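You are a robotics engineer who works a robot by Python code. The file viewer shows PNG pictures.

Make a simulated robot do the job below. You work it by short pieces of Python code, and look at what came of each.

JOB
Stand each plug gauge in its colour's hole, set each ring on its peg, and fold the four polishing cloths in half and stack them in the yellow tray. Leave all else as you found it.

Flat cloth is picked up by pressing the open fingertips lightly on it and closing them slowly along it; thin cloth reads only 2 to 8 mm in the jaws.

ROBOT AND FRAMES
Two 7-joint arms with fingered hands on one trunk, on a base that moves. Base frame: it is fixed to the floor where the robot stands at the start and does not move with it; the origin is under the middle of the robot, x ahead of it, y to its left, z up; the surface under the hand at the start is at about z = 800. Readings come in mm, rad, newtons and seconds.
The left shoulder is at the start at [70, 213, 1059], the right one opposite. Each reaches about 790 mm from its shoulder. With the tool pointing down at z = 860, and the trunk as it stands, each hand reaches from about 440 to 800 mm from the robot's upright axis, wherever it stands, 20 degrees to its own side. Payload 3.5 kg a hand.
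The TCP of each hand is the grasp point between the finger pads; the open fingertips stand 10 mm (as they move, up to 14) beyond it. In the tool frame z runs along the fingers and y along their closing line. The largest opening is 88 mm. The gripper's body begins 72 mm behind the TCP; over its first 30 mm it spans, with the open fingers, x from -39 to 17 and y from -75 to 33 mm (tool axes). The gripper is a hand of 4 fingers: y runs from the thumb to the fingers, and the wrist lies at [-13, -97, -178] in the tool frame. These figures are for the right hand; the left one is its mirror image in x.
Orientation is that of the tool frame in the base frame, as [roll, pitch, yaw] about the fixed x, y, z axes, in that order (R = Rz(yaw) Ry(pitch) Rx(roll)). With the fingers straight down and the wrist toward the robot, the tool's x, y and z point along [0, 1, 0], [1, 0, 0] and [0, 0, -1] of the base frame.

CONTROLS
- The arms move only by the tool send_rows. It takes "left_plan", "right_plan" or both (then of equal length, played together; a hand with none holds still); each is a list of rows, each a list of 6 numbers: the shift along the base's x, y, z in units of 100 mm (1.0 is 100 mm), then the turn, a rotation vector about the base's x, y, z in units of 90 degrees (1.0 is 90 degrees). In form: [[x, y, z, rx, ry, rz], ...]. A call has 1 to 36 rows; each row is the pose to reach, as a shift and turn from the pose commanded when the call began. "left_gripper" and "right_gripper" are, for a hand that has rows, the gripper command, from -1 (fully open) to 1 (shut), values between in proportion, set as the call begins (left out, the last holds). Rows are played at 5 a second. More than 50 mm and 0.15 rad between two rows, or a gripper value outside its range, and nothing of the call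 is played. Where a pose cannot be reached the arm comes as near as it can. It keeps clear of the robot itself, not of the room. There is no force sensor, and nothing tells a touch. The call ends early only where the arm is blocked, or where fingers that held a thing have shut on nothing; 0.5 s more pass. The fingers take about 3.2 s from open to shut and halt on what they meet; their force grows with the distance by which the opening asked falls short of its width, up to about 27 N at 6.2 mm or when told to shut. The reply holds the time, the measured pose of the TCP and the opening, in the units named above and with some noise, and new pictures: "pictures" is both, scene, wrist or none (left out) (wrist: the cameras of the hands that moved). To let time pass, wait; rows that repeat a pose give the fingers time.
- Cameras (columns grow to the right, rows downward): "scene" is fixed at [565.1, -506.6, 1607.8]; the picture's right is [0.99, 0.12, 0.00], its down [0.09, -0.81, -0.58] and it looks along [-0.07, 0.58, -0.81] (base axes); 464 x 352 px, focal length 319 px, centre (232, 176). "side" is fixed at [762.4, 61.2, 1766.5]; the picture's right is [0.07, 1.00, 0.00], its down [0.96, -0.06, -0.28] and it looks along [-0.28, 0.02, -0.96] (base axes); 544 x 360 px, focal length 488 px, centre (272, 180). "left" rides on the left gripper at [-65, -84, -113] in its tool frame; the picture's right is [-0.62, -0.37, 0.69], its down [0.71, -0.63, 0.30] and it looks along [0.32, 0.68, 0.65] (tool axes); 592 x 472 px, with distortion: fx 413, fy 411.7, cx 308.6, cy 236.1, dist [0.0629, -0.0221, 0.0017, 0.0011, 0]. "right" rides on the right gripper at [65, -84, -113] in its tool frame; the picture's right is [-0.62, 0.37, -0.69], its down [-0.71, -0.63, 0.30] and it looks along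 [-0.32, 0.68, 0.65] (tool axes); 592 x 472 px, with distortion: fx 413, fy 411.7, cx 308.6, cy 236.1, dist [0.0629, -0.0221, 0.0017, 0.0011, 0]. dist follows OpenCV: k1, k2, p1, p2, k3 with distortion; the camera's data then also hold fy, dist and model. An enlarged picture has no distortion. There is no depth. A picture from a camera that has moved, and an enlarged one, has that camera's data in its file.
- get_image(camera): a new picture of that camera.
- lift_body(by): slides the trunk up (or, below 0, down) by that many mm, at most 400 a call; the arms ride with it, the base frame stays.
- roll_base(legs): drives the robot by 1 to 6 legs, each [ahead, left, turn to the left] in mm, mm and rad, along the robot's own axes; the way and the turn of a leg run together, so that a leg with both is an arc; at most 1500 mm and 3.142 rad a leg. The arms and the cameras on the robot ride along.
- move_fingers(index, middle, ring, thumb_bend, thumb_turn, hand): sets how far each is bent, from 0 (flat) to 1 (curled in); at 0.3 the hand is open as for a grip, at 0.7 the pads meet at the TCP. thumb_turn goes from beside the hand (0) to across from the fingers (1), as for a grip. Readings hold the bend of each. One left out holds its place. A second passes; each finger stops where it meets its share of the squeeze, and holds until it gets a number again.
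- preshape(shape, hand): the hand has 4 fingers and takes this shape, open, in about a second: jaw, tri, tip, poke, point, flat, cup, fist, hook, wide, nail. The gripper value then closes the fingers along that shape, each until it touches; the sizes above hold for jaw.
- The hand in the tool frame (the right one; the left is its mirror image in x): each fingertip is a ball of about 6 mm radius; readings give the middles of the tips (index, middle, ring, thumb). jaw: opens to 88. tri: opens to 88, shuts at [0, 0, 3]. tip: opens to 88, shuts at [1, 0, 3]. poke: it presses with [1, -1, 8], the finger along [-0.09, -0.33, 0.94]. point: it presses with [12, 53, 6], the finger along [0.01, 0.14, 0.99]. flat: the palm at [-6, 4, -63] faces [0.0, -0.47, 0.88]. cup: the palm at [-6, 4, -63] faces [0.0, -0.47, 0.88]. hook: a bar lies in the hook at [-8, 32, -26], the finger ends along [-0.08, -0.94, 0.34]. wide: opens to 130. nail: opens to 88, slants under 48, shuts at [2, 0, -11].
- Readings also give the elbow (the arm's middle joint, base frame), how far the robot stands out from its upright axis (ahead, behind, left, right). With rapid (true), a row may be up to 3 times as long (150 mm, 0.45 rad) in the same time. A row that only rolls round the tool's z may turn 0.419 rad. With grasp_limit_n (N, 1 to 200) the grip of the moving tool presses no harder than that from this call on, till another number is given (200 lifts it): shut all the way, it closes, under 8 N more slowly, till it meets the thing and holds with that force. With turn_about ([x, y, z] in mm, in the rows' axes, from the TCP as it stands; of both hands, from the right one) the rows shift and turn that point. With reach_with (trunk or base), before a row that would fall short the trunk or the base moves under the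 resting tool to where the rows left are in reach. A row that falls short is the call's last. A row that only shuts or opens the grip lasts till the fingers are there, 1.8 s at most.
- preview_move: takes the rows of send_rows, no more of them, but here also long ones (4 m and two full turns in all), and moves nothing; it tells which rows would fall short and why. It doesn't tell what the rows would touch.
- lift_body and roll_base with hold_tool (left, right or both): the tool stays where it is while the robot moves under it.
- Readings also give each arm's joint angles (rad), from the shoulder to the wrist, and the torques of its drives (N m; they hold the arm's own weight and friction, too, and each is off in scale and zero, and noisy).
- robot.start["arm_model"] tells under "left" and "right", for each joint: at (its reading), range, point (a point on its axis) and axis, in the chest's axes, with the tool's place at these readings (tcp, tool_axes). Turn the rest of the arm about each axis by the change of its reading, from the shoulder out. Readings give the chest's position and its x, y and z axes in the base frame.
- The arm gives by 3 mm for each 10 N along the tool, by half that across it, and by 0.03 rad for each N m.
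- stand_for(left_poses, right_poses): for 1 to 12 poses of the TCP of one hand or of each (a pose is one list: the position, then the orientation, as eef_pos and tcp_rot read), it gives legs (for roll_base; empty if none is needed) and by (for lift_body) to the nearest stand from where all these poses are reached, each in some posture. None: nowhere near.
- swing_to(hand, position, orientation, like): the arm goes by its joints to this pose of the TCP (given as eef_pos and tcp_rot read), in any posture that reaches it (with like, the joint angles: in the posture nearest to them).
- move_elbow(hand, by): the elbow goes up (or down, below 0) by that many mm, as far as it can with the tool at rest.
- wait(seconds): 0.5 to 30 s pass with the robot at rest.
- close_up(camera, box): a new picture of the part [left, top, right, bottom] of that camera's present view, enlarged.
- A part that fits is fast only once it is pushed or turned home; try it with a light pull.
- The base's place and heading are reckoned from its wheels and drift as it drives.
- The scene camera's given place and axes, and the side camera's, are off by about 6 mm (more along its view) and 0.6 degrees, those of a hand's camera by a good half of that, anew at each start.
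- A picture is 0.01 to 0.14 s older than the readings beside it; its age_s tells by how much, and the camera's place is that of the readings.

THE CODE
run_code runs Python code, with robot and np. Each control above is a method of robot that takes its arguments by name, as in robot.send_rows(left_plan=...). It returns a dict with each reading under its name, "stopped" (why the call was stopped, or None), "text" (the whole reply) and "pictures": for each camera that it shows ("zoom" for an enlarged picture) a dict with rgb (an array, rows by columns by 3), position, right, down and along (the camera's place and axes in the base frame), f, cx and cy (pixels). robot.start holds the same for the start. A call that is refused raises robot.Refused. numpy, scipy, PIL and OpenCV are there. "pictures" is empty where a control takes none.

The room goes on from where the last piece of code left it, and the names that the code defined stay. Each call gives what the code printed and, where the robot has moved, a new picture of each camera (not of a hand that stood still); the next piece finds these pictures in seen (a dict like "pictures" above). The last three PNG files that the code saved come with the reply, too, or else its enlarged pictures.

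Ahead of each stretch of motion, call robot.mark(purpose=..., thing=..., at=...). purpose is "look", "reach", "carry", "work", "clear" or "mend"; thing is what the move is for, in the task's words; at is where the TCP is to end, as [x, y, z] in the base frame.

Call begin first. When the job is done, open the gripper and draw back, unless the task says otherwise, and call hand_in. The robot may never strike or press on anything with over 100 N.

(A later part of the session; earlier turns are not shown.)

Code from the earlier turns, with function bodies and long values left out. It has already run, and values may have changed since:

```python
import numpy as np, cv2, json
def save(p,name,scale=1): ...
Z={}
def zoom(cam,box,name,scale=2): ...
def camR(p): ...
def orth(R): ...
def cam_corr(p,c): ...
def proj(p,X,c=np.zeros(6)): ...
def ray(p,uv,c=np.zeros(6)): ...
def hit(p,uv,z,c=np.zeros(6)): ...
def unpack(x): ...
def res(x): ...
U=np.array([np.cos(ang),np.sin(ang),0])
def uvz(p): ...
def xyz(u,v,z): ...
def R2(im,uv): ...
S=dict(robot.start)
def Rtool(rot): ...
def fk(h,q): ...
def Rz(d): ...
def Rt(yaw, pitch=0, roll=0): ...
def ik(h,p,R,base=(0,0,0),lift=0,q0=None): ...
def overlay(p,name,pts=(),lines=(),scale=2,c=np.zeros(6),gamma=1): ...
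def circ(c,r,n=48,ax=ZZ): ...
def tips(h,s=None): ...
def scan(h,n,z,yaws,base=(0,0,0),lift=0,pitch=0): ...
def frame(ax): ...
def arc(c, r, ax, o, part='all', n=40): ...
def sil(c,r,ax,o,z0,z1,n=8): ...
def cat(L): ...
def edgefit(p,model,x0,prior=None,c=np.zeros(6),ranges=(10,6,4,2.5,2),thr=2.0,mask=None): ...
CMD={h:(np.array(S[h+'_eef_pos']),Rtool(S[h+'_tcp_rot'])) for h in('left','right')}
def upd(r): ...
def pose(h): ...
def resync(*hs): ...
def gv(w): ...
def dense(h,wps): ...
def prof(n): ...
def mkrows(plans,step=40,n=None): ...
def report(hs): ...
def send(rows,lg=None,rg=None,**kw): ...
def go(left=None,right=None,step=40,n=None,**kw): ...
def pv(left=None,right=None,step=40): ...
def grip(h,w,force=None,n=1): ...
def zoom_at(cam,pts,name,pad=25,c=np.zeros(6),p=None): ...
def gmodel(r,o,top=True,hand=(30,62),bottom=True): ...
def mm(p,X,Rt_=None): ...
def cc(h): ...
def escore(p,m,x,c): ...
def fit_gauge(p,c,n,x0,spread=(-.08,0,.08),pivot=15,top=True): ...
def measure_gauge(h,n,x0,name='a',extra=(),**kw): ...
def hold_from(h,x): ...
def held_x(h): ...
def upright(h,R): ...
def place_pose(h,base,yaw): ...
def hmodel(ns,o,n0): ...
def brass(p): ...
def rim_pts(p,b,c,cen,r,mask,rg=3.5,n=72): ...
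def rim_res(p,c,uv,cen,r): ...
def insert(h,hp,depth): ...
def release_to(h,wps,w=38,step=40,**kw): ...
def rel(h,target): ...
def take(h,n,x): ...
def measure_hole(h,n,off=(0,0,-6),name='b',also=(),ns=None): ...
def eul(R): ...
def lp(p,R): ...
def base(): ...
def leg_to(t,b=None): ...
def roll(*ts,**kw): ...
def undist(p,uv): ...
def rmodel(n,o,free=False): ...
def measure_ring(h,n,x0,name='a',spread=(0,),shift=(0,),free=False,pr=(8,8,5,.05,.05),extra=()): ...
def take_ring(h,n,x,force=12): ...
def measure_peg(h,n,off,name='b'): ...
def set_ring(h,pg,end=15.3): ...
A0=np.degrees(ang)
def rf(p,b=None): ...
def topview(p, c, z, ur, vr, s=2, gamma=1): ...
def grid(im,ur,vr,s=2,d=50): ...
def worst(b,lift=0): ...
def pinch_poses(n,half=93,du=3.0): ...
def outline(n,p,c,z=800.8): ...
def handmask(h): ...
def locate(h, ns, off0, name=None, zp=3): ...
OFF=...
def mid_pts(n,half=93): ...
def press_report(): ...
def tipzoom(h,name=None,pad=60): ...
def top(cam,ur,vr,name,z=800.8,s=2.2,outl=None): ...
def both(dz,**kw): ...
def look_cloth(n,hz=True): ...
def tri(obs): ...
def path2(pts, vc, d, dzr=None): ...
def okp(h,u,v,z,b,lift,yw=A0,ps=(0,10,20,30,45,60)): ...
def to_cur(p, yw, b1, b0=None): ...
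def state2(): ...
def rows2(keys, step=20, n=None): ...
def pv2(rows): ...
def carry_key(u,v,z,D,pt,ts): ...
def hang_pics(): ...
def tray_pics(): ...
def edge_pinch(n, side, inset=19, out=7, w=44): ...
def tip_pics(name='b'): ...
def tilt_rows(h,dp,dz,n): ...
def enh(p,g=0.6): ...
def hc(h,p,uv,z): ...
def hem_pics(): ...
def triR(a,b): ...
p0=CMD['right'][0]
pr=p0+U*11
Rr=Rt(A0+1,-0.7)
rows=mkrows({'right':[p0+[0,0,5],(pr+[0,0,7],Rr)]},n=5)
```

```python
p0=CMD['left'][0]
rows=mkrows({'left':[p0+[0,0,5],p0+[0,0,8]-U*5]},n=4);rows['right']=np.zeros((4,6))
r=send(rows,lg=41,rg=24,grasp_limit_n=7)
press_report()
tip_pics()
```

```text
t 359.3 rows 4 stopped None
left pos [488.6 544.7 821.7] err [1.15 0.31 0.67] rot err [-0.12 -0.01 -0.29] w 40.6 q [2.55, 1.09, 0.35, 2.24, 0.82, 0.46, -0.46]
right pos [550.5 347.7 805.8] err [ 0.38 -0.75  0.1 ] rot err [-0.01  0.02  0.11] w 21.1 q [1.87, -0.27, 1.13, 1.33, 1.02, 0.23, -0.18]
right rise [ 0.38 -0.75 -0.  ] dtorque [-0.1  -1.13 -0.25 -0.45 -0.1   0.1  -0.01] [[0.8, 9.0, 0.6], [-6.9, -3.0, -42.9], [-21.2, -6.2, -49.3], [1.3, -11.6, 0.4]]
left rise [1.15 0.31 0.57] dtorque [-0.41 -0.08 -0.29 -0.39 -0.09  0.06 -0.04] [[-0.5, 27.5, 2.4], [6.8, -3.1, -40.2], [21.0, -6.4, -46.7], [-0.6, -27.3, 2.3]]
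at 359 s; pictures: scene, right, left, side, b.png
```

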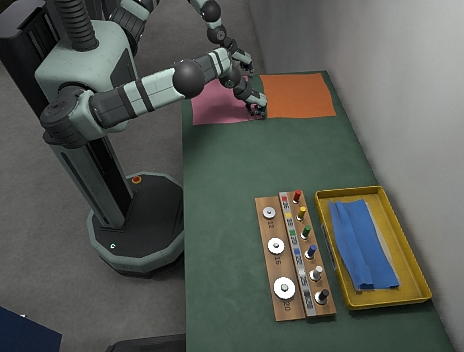

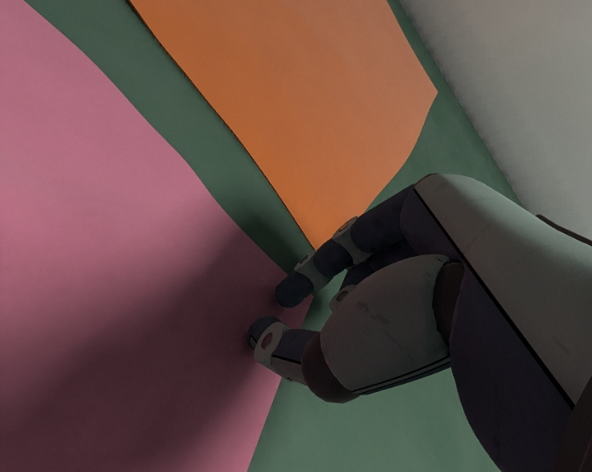

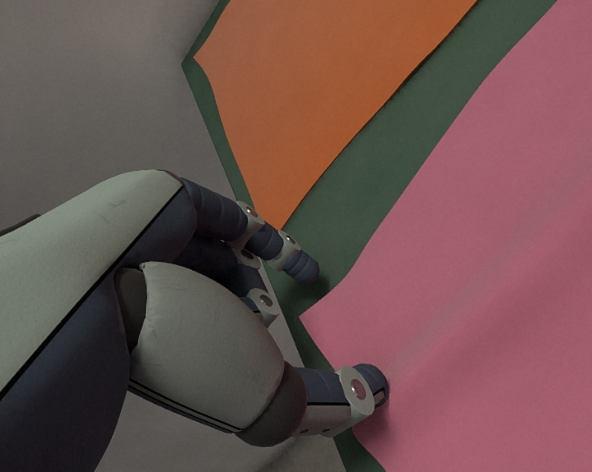

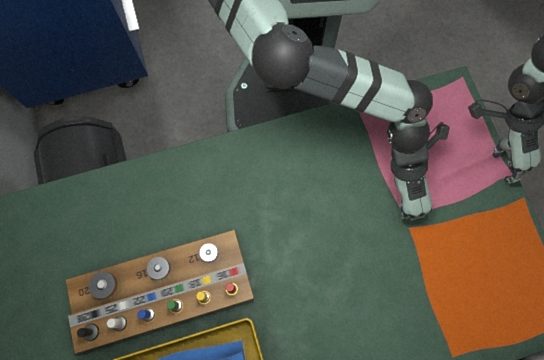

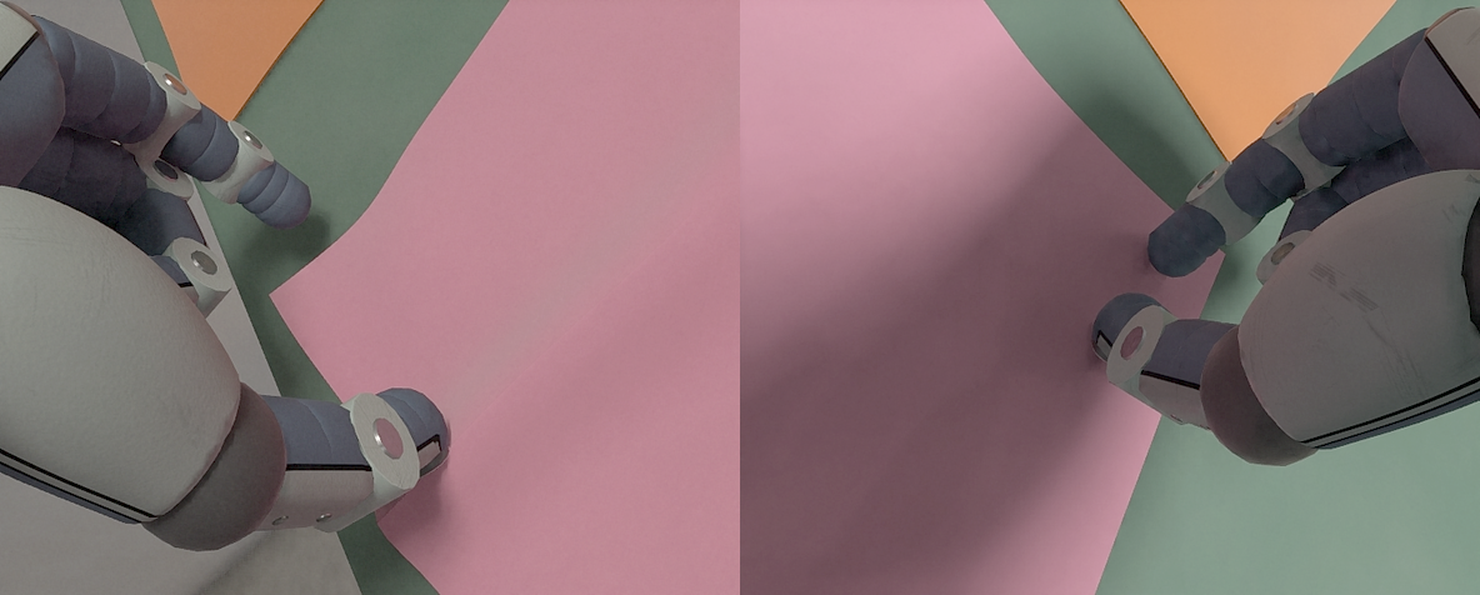

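```python
w=Z['left']['rgb'].shape[1]*1.25
ZT={'left':801.3,'right':795.0}
def hz(h,uv): return uvz(hit(Z[h],(np.array(uv,float)-[w if h=='right' else 0,0])/1.25,ZT[h],cc(h)))
for uv in [(271,294),(320,258),(365,215),(420,130),(340,398),(400,560)]: print('L',hz('left',uv))
for uv in [(1226,254),(1175,208),(1100,135),(1160,420),(1130,505)]: print('R',hz('right',uv))
for h in OFF: print(h,uvz(pose(h)[0]),[uvz(t) for t in tips(h)[[0,3]]])
```

```text
L [622.38 445.49 801.3 ]
L [619.56 430.04 801.3 ]
L [618.98 415.67 801.3 ]
L [624.17 395.18 801.3 ]
L [591.7  440.57 801.3 ]
L [561.06 443.49 801.3 ]
R [638.61 202.21 795.  ]
R [636.5  218.97 795.  ]
R [634.59 242.26 795.  ]
R [598.34 197.71 795.  ]
R [582.27 195.14 795.  ]
right [614.16 216.23 805.8 ] [array([623.13, 217.21, 805.09]), array([602.53, 217.31, 805.55])]
left [597.73 422.08 821.7 ] [array([625.25, 421.91, 819.48]), array([570.45, 421.13, 819.22])]
at 359 s; pictures: none, as the robot has not moved
```

```python
pl=xyz(598,422,811.6);pr=xyz(615.5,217,805.1);Rl=Rt(A0+1,0.3);Rr=Rt(A0+1,-1.2)
r=go(left=[(pl+[0,0,7],Rl)],right=[CMD['right'][0]+[0,0,5],(pr+[0,0,8],Rr)],n=4,lg=42,rg=42)
r=go(left=[(pl,Rl)],right=[(pr,Rr)],n=3)
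press_report()
tip_pics()
```

```text
t 360.4 rows 4 stopped None
left pos [489.  545.1 819.7] err [0.12 0.41 1.1 ] rot err [-0.06  0.02 -0.23] w 40.7 q [2.54, 1.09, 0.35, 2.23, 0.81, 0.46, -0.46]
right pos [550.8 349.2 813.6] err [-0.84  0.45  0.5 ] rot err [0.12 0.01 0.11] w 44.3 q [1.88, -0.28, 1.15, 1.32, 1.03, 0.2, -0.18]
t 361.3 rows 3 stopped None
left pos [489.7 544.7 812.8] err [0.82 0.01 1.2 ] rot err [-0.09 -0.1  -0.29] w 40.8 q [2.51, 1.08, 0.35, 2.22, 0.79, 0.48, -0.48]
right pos [551.4 349.1 806.5] err [-0.24  0.35  1.4 ] rot err [ 0.16 -0.16  0.11] w 43.9 q [1.87, -0.28, 1.13, 1.31, 1.01, 0.22, -0.18]
right rise [-0.24  0.35  1.3 ] dtorque [-1.45 -1.44 -1.1   0.01 -0.02 -0.27 -0.09] [[-0.3, 26.3, 3.2], [-8.5, -2.7, -40.4], [-21.1, -5.8, -47.4], [0.4, -27.9, 2.5]]
left rise [0.82 0.01 1.1 ] dtorque [-0.47  1.1  -0.77 -0.25 -0.08 -0.14 -0.07] [[-0.5, 27.5, 2.4], [6.8, -3.1, -40.2], [21.0, -6.4, -46.7], [0.3, -27.7, 1.7]]
at 361 s; pictures: scene, right, left, side, b.png
```

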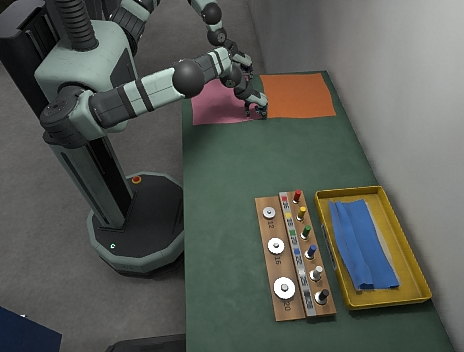

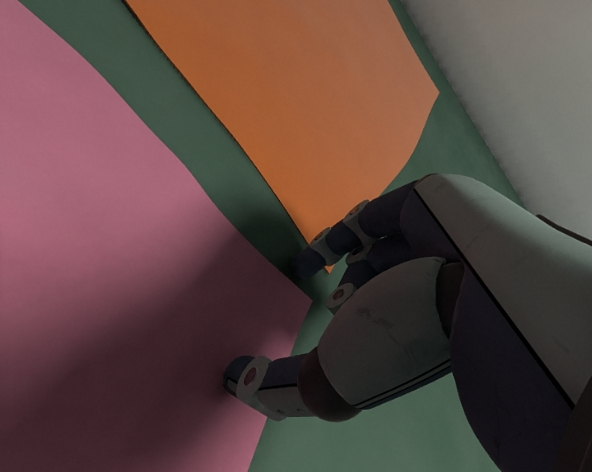

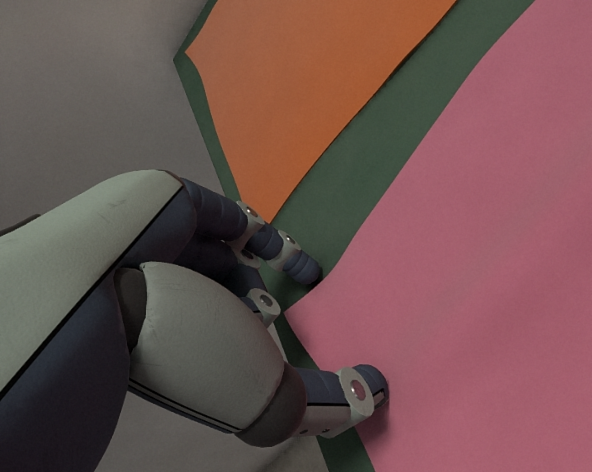

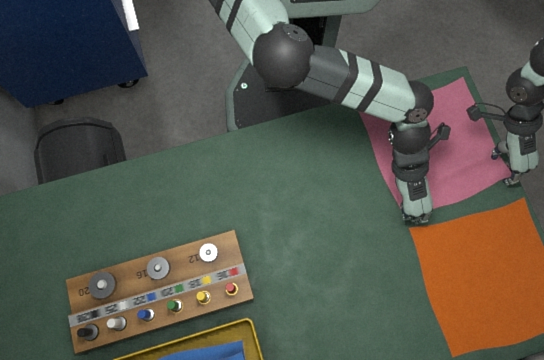

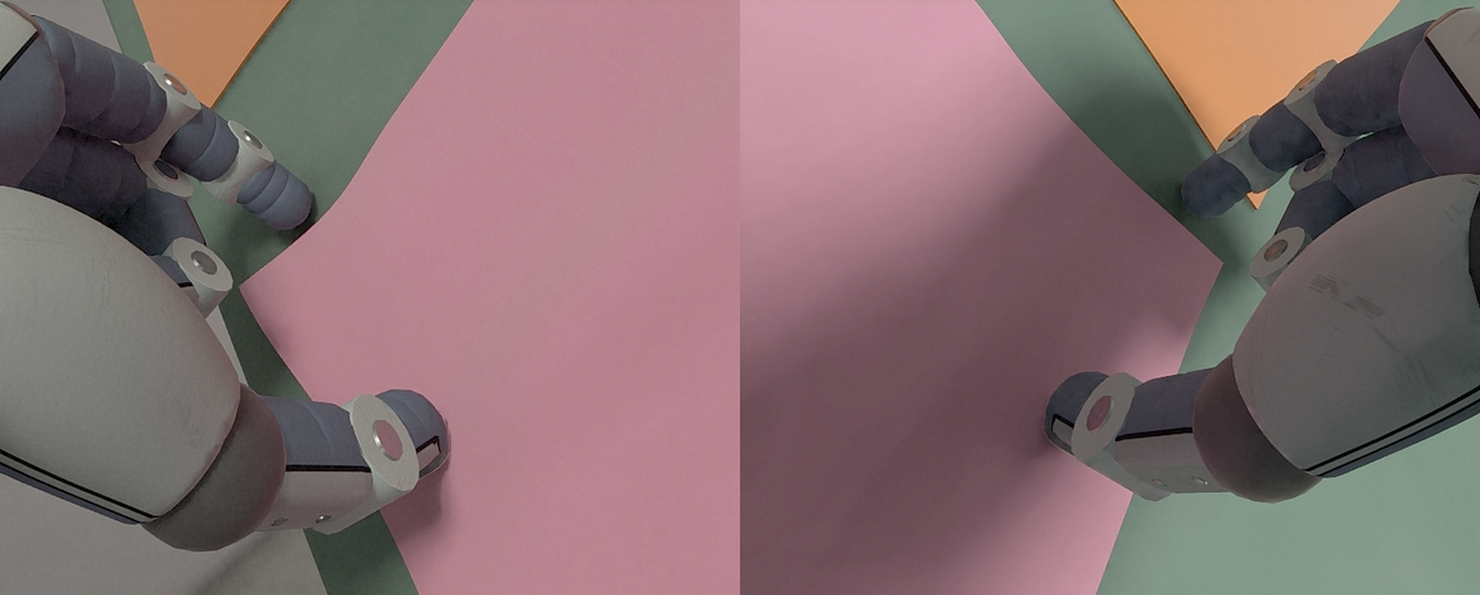

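```python
r=both(np.linspace(0,-0.4,9),lg=0,rg=0,grasp_limit_n=7)
press_report()
tip_pics()
```

```text
t 364.8 rows 9 stopped stopped in row 2 (right hand): the held thing left the tool; the commanded pose is now the measured one
left pos [489.5 544.2 814. ] err [ 0.62 -0.49  2.8 ] rot err [-0.11 -0.05 -0.29] w 0.0 q [2.51, 1.08, 0.35, 2.22, 0.79, 0.48, -0.47]
right pos [550.3 349.3 806.4] err [-1.34  0.55  1.7 ] rot err [0.09 0.12 0.23] w 1.6 q [1.87, -0.28, 1.13, 1.31, 1.01, 0.21, -0.18]
right rise [-1.34  0.55  1.6 ] dtorque [ 0.02 -0.02 -0.94 -0.21  0.02  0.17  0.02] [[4.8, -4.5, 0.9], [-7.4, -2.5, -48.5], [-20.3, -5.1, -54.5], [-1.0, -10.2, 1.8]]
left rise [ 0.62 -0.49  2.7 ] dtorque [ 0.17  0.98 -0.57  0.   -0.05  0.16  0.  ] [[-6.7, -2.5, 1.8], [6.8, -1.8, -48.7], [21.5, -4.1, -54.6], [1.5, -9.2, 2.7]]
at 365 s; pictures: scene, right, left, side, b.png
```

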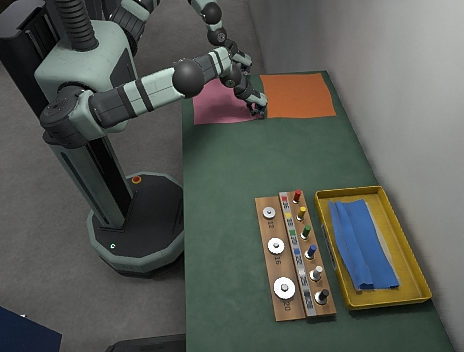

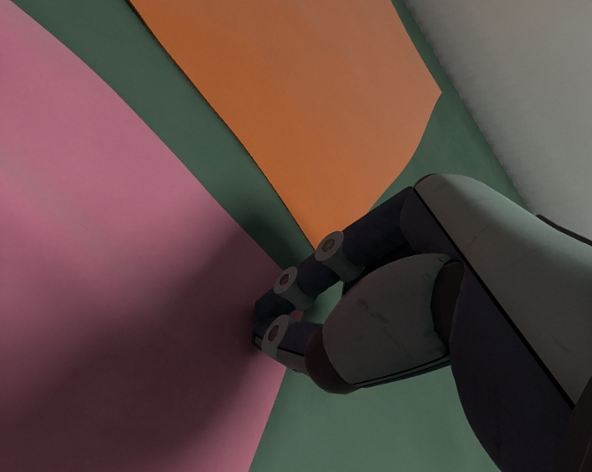

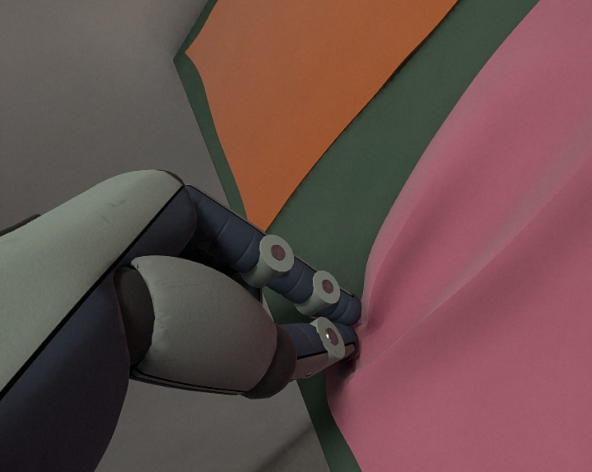

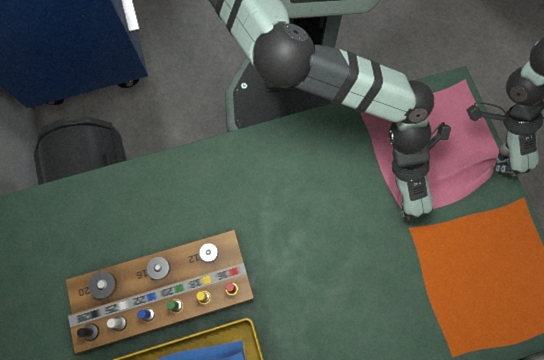

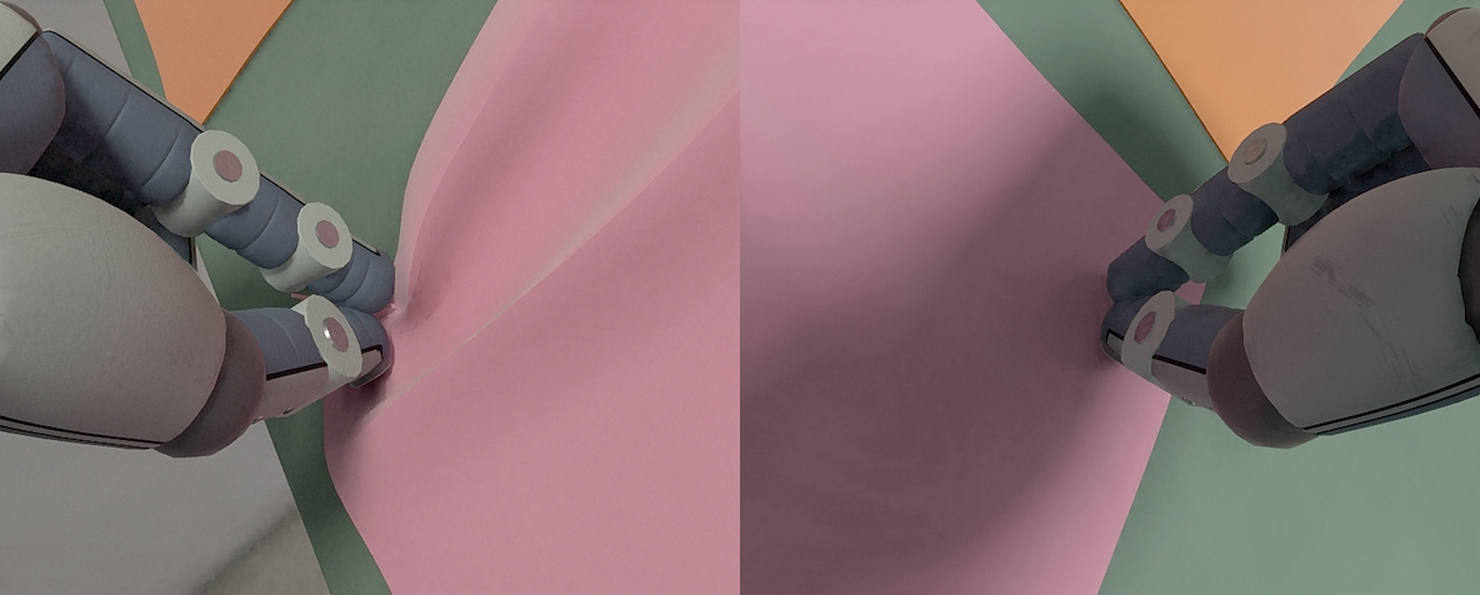

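```python
resync('right')
pr=xyz(614,217,807.0);Rr=Rt(A0+1,-4.2)
r=go(left=[CMD['left'][0]+[0,0,4],CMD['left'][0]+[0,0,17]],right=[CMD['right'][0]+[0,0,5],(pr+[0,0,7],Rr)],n=6,rg=44)
print(S['left_fingertips'])
pr=xyz(614,217,805.6)
r=go(right=[(pr,Rr)],n=3)
press_report()
tip_pics()
```

```text
t 366.6 rows 6 stopped None
left pos [489.6 544.3 830.4] err [ 0.72 -0.39  2.2 ] rot err [-0.04 -0.09 -0.29] w 0.0 q [2.57, 1.08, 0.36, 2.24, 0.84, 0.44, -0.44]
right pos [550.7 348.4 813.7] err [ 0.52 -0.01 -0.3 ] rot err [-0.17 -0.03  0.11] w 42.2 q [1.88, -0.29, 1.15, 1.26, 1.04, 0.13, -0.22]
[[-6.0, -6.4, 0.0], [6.8, -1.8, -48.7], [21.5, -3.1, -55.2], [4.0, -0.3, -0.4]]
t 367.5 rows 3 stopped None
right pos [550.7 348.  808. ] err [ 0.52 -0.41  2.4 ] rot err [-0.07 -0.41  0.05] w 42.2 q [1.87, -0.29, 1.14, 1.26, 1.03, 0.14, -0.22]
right rise [ 0.52 -0.41  2.3 ] dtorque [-2.44 -1.04 -1.65  0.32  0.09 -0.52 -0.08] [[-0.7, 27.7, 2.8], [-6.3, -2.5, -39.9], [-21.0, -6.7, -46.4], [0.2, -28.6, 2.9]]
left rise [ 0.22 -0.59  2.3 ] dtorque [-0.6  -0.02 -0.17 -0.71 -0.17  0.08 -0.08] [[-6.0, -6.4, 0.0], [6.8, -1.8, -48.7], [21.5, -3.1, -55.2], [4.0, -0.3, -0.4]]
at 368 s; pictures: scene, right, left, side, b.png
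```

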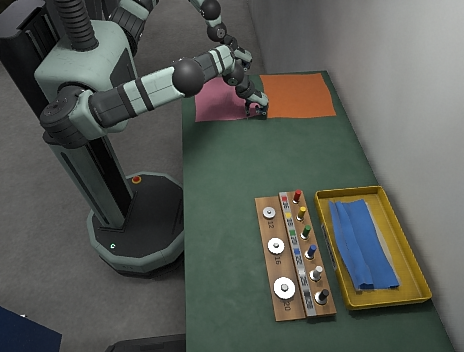

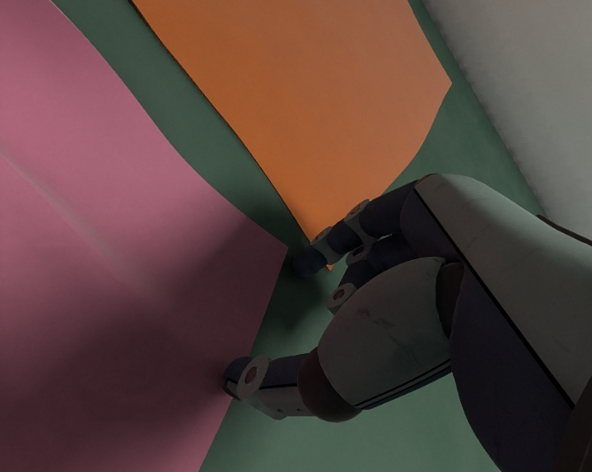

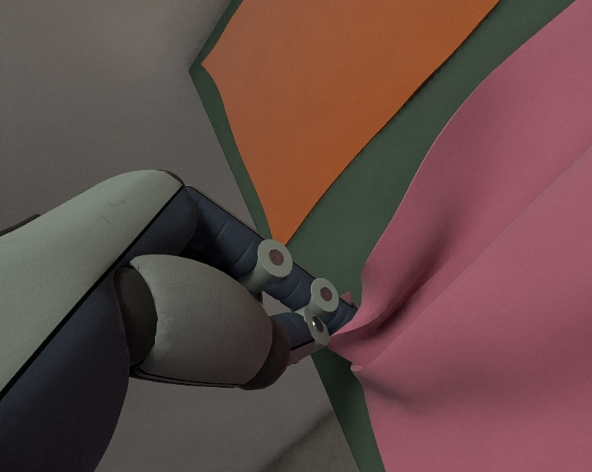

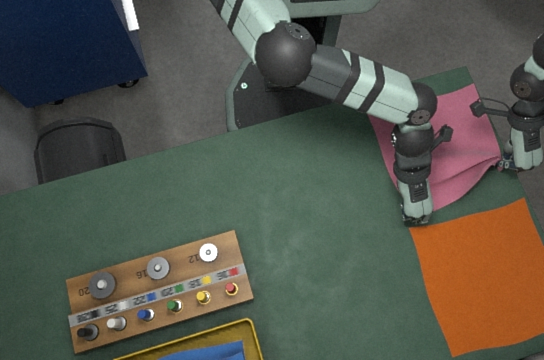

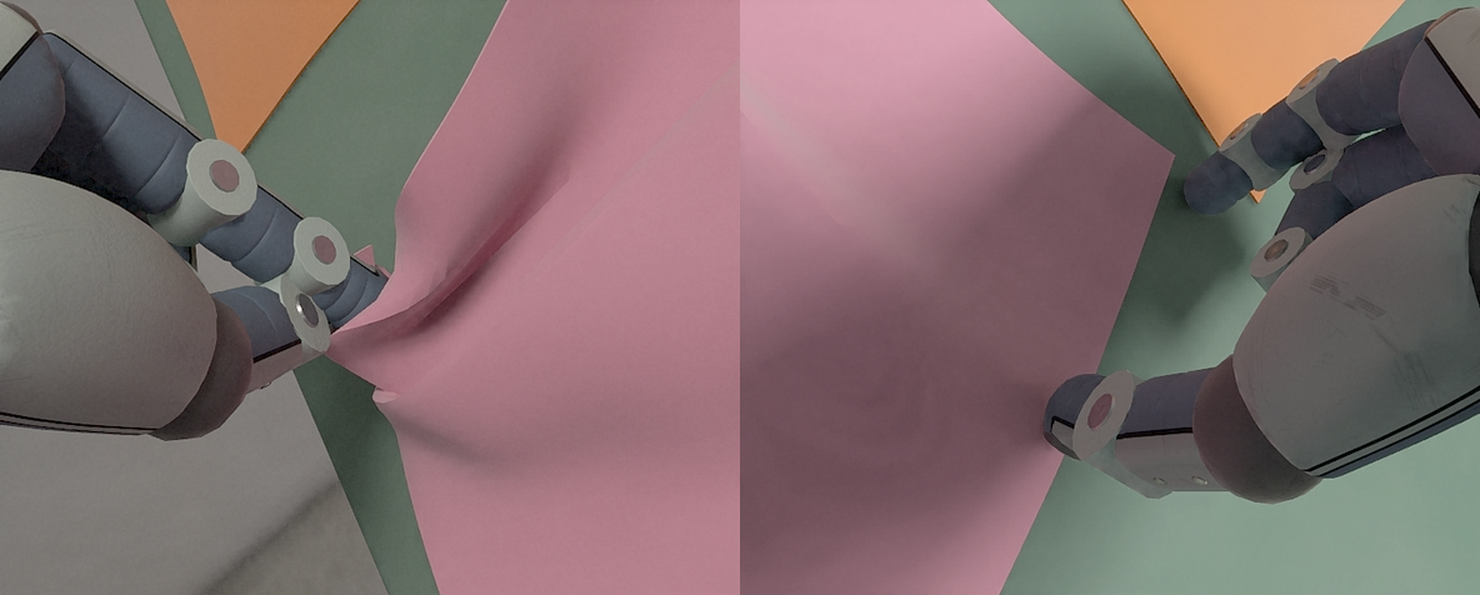

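```python
resync('left')
for uv in [(1175,155),(1110,110),(1040,55),(1140,260),(1100,368),(1040,510)]: print('R',hz('right',uv))
print(uvz(pose('right')[0]),[uvz(t) for t in tips('right')[[0,3]]])
top('side',(345,700),(150,460),'tv',outl='pink',s=2.2)
```

```text
R [646.89 225.8  795.  ]
R [641.55 243.85 795.  ]
R [637.46 262.33 795.  ]
R [621.59 218.73 795.  ]
R [598.73 213.22 795.  ]
R [572.71 208.37 795.  ]
[614.42 216.48 808.  ] [array([641.88, 216.27, 803.37]), array([585.69, 216.15, 807.01])]
at 368 s; pictures: tv.png
```

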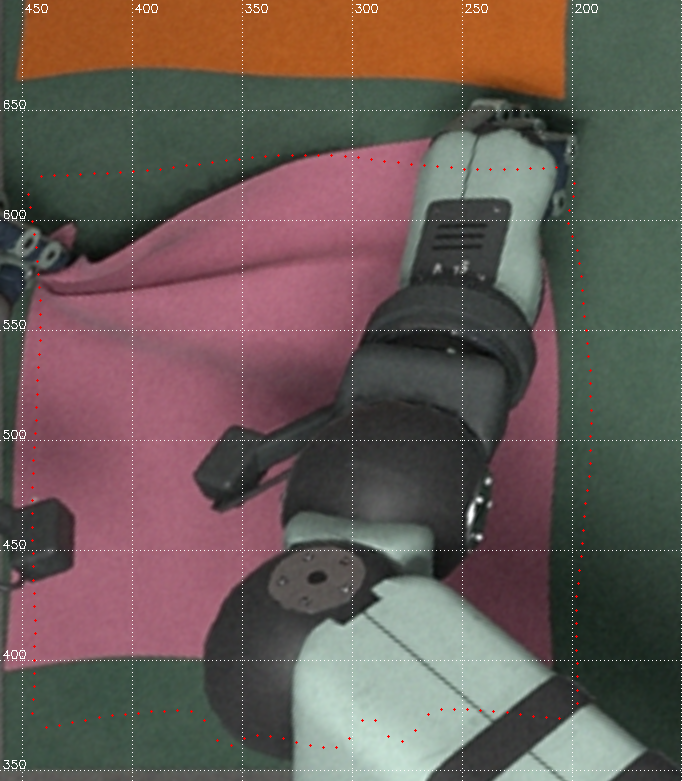

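```python
YR=A0+8;Rr=Rt(YR,-2.0);pr=xyz(614,237.5,806.8)
W=[CMD['right'][0]+[0,0,8],(pr+[0,0,9],Rr),(pr,Rr)]
pv(right=W)
r=go(right=W,step=9)
print(S['right_joint torques'])
r=send({'right':np.zeros((2,6))},rg=28,grasp_limit_n=7)
print(S['right_fingertips'],S['right_joint torques'])
tip_pics()
```

```text
every row is in reach
right fingertips at the last pose, as now bent (base frame): [[572.0, 378.0, 802.0], [547.0, 361.0, 847.0], [549.0, 347.0, 854.0], [519.0, 358.0, 804.0]]
t 369.7 rows 9 stopped None
right pos [546.3 368.5 807.6] err [0.69 0.1  0.8 ] rot err [ 0.11  0.02 -0.07] w 43.3 q [1.87, -0.3, 1.12, 1.27, 0.94, 0.16, -0.3]
[12.27, 2.27, 3.94, -2.66, -0.11, 0.1, 0.07]
t 371.2 rows 2 stopped None
right pos [545.6 368.7 806.7] err [-0.01  0.3  -0.1 ] rot err [-0.02  0.22 -0.13] w 22.0 q [1.87, -0.3, 1.12, 1.27, 0.94, 0.16, -0.3]
[[0.7, 13.4, 1.7], [-6.6, -2.5, -44.9], [-21.1, -5.2, -50.8], [1.3, -12.1, 1.5]] [13.87, 3.14, 4.46, -3.19, -0.06, 0.28, 0.09]
at 371 s; pictures: scene, right, side, b.png
```

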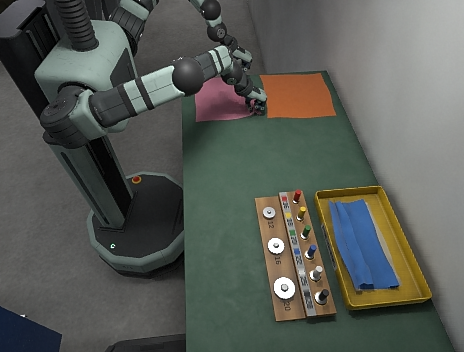

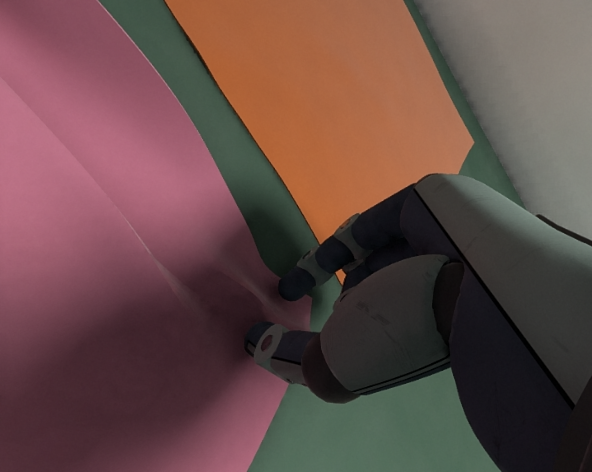

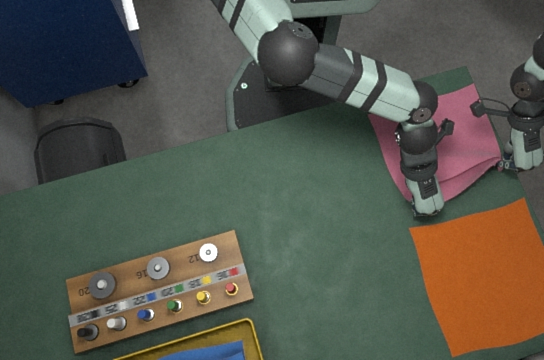

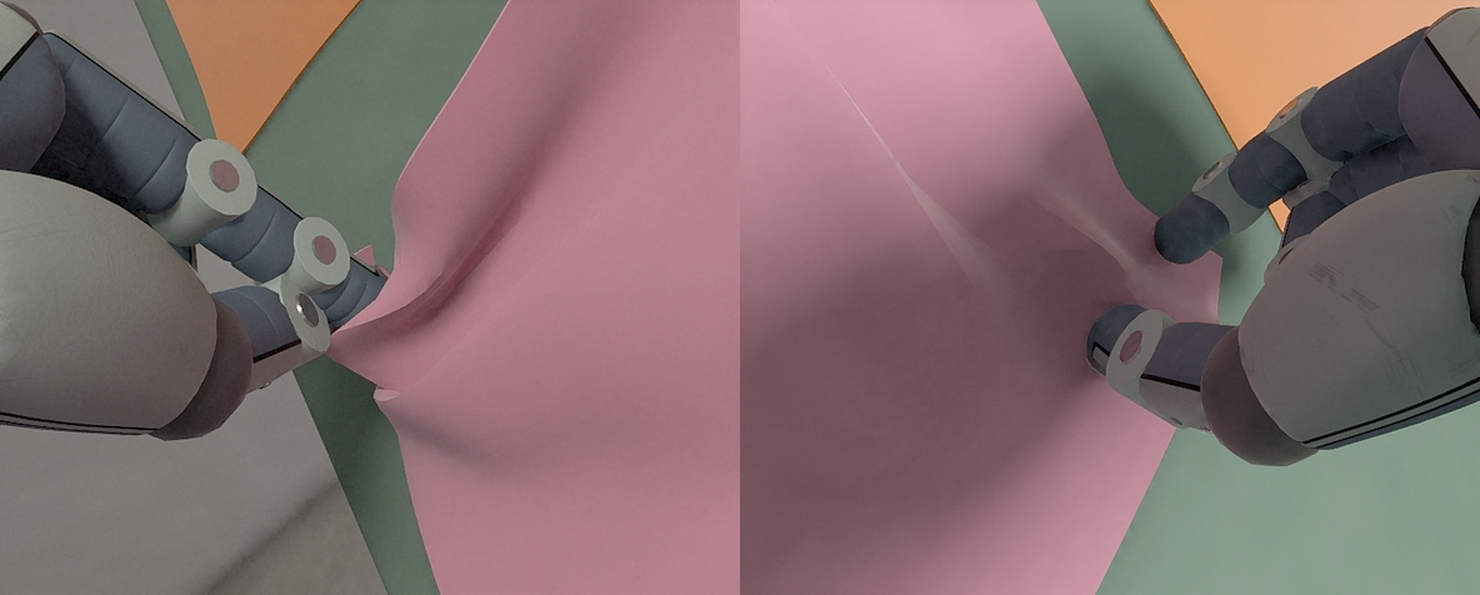

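```python
u_=Rz(YR)@np.array([1.,0,0]);p0=CMD['right'][0].copy();pr=p0-u_*8;pr[2]=806.3;Rr=Rt(YR,-1.4)
r=go(right=[p0+[0,0,4],(pr+[0,0,7],Rr)],n=4,rg=39)
r=go(right=[(pr,Rr)],n=3)
print(S['right_fingertips'],S['right_joint torques'])
tip_pics('a')
```

```text
t 372.7 rows 4 stopped None
right pos [538.5 365.1 812.8] err [ 0.37 -0.44 -0.5 ] rot err [-0.25  0.34 -0.07] w 38.2 q [1.89, -0.29, 1.14, 1.33, 0.96, 0.18, -0.26]
t 373.5 rows 3 stopped None
right pos [538.7 365.4 807.5] err [ 0.57 -0.14  1.2 ] rot err [-0.17  0.13 -0.07] w 38.0 q [1.88, -0.29, 1.13, 1.33, 0.95, 0.18, -0.26]
[[0.3, 25.3, 2.3], [-6.9, -3.1, -39.5], [-20.8, -5.9, -47.1], [0.1, -26.5, 2.8]] [12.09, 2.18, 4.02, -2.62, -0.16, 0.08, 0.13]
at 374 s; pictures: scene, right, side, a.png
```

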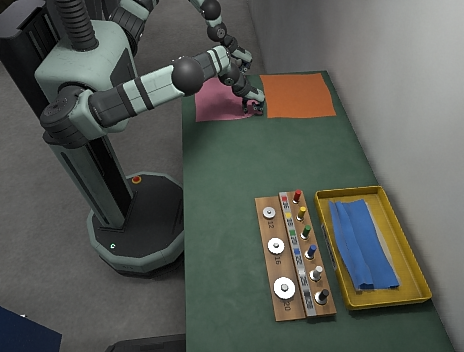

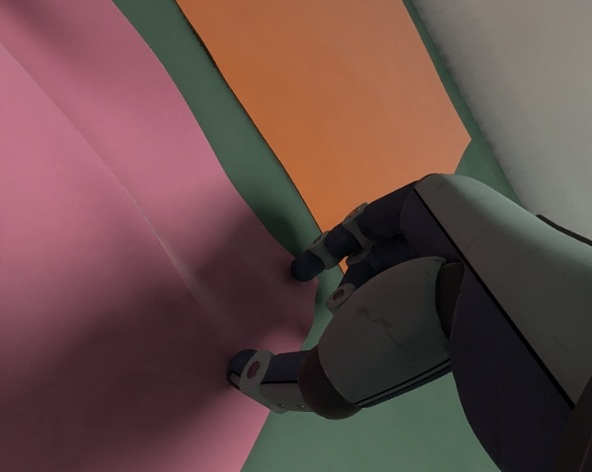

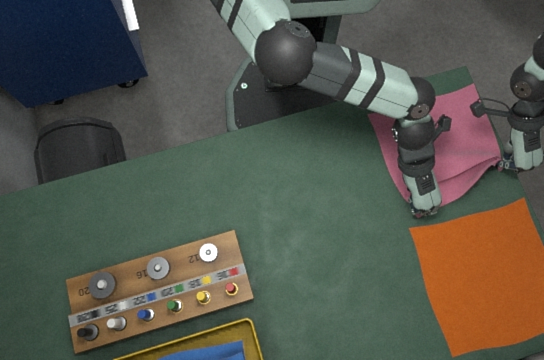

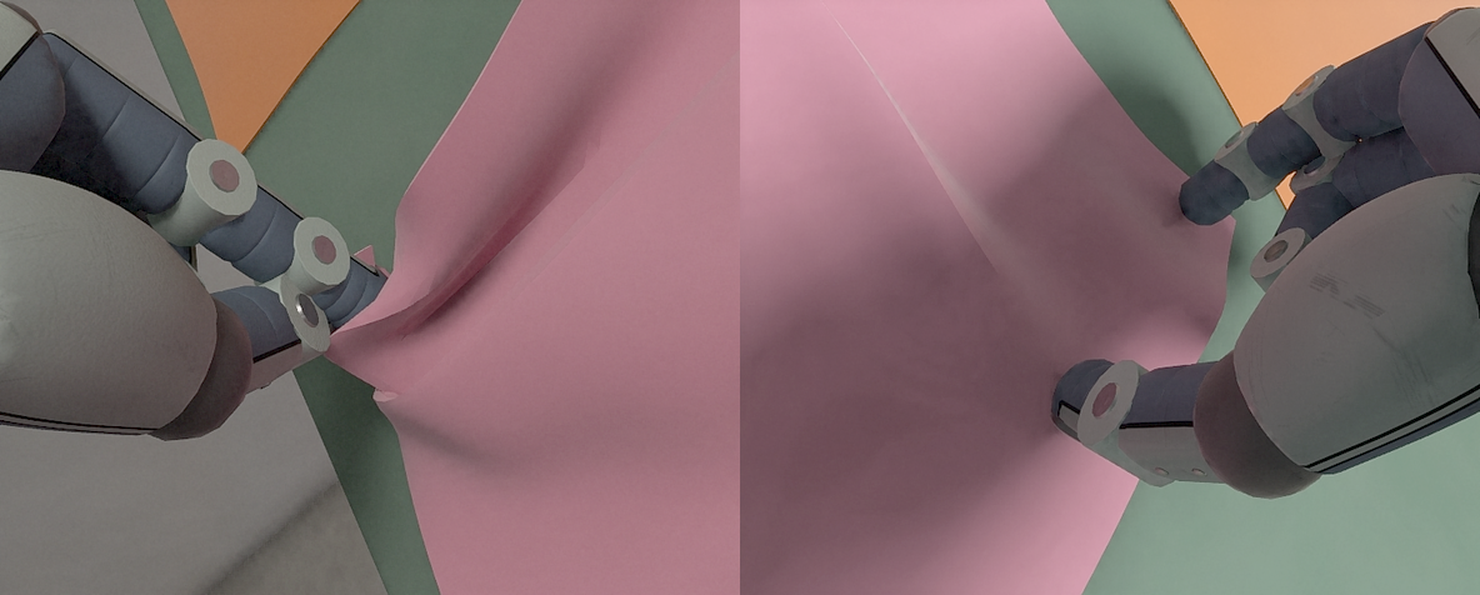

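```python
r=send({'right':np.zeros((8,6))},rg=0,grasp_limit_n=7)
print(S['right_fingertips'],S['right_joint torques'])
tip_pics('a')
```

```text
t 377.5 rows 8 stopped None
right pos [538.7 365.3 806.5] err [ 0.57 -0.24  0.2 ] rot err [-0.15  0.07 -0.07] w 4.8 q [1.88, -0.29, 1.13, 1.33, 0.95, 0.19, -0.26]
[[1.3, 13.2, 2.1], [-7.2, -1.3, -48.4], [-21.5, -4.1, -55.2], [0.5, 5.6, 1.1]] [12.24, 2.22, 4.59, -1.8, -0.04, -0.25, 0.1]
at 378 s; pictures: scene, right, side, a.png
```

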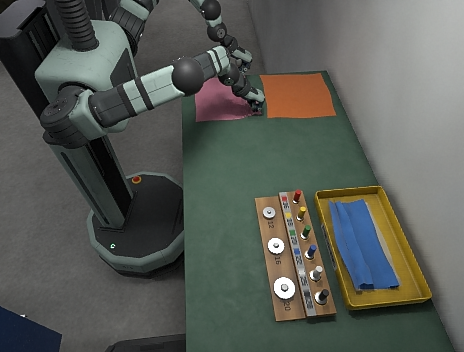

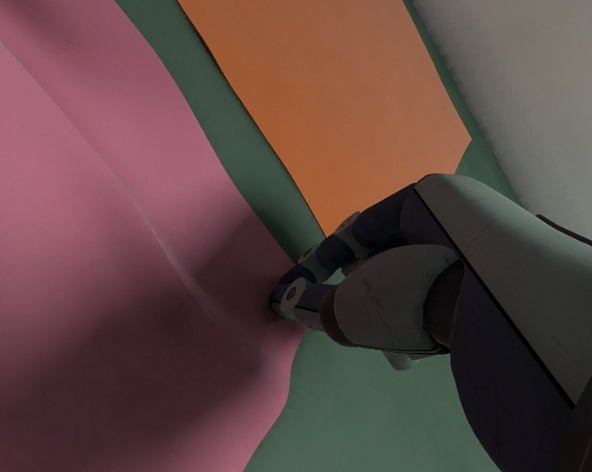

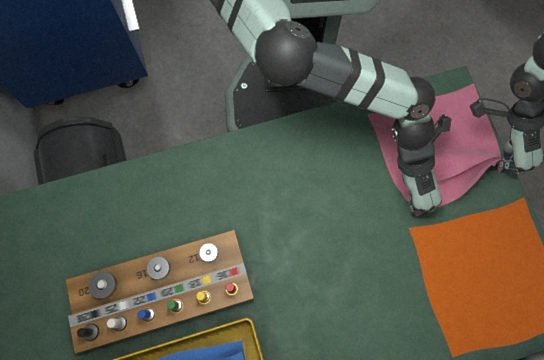

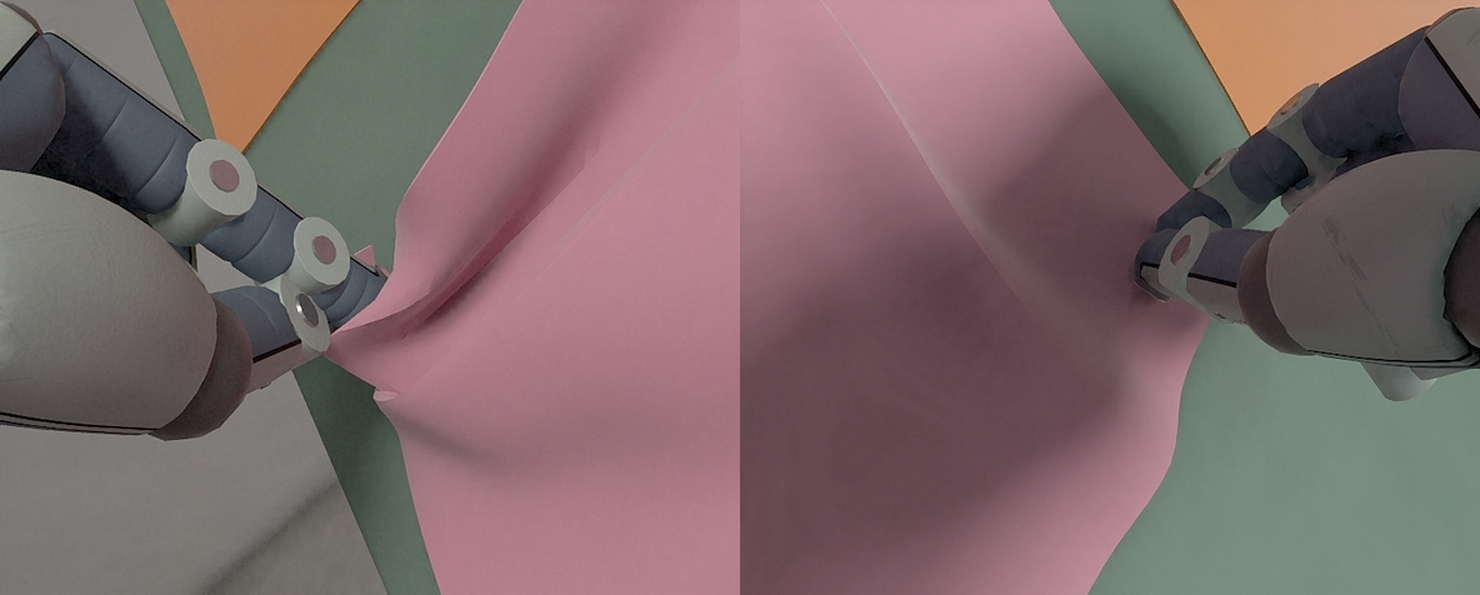

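```python
import inspect
r=tip_pics()
```

```text
at 378 s; pictures: b.png
```

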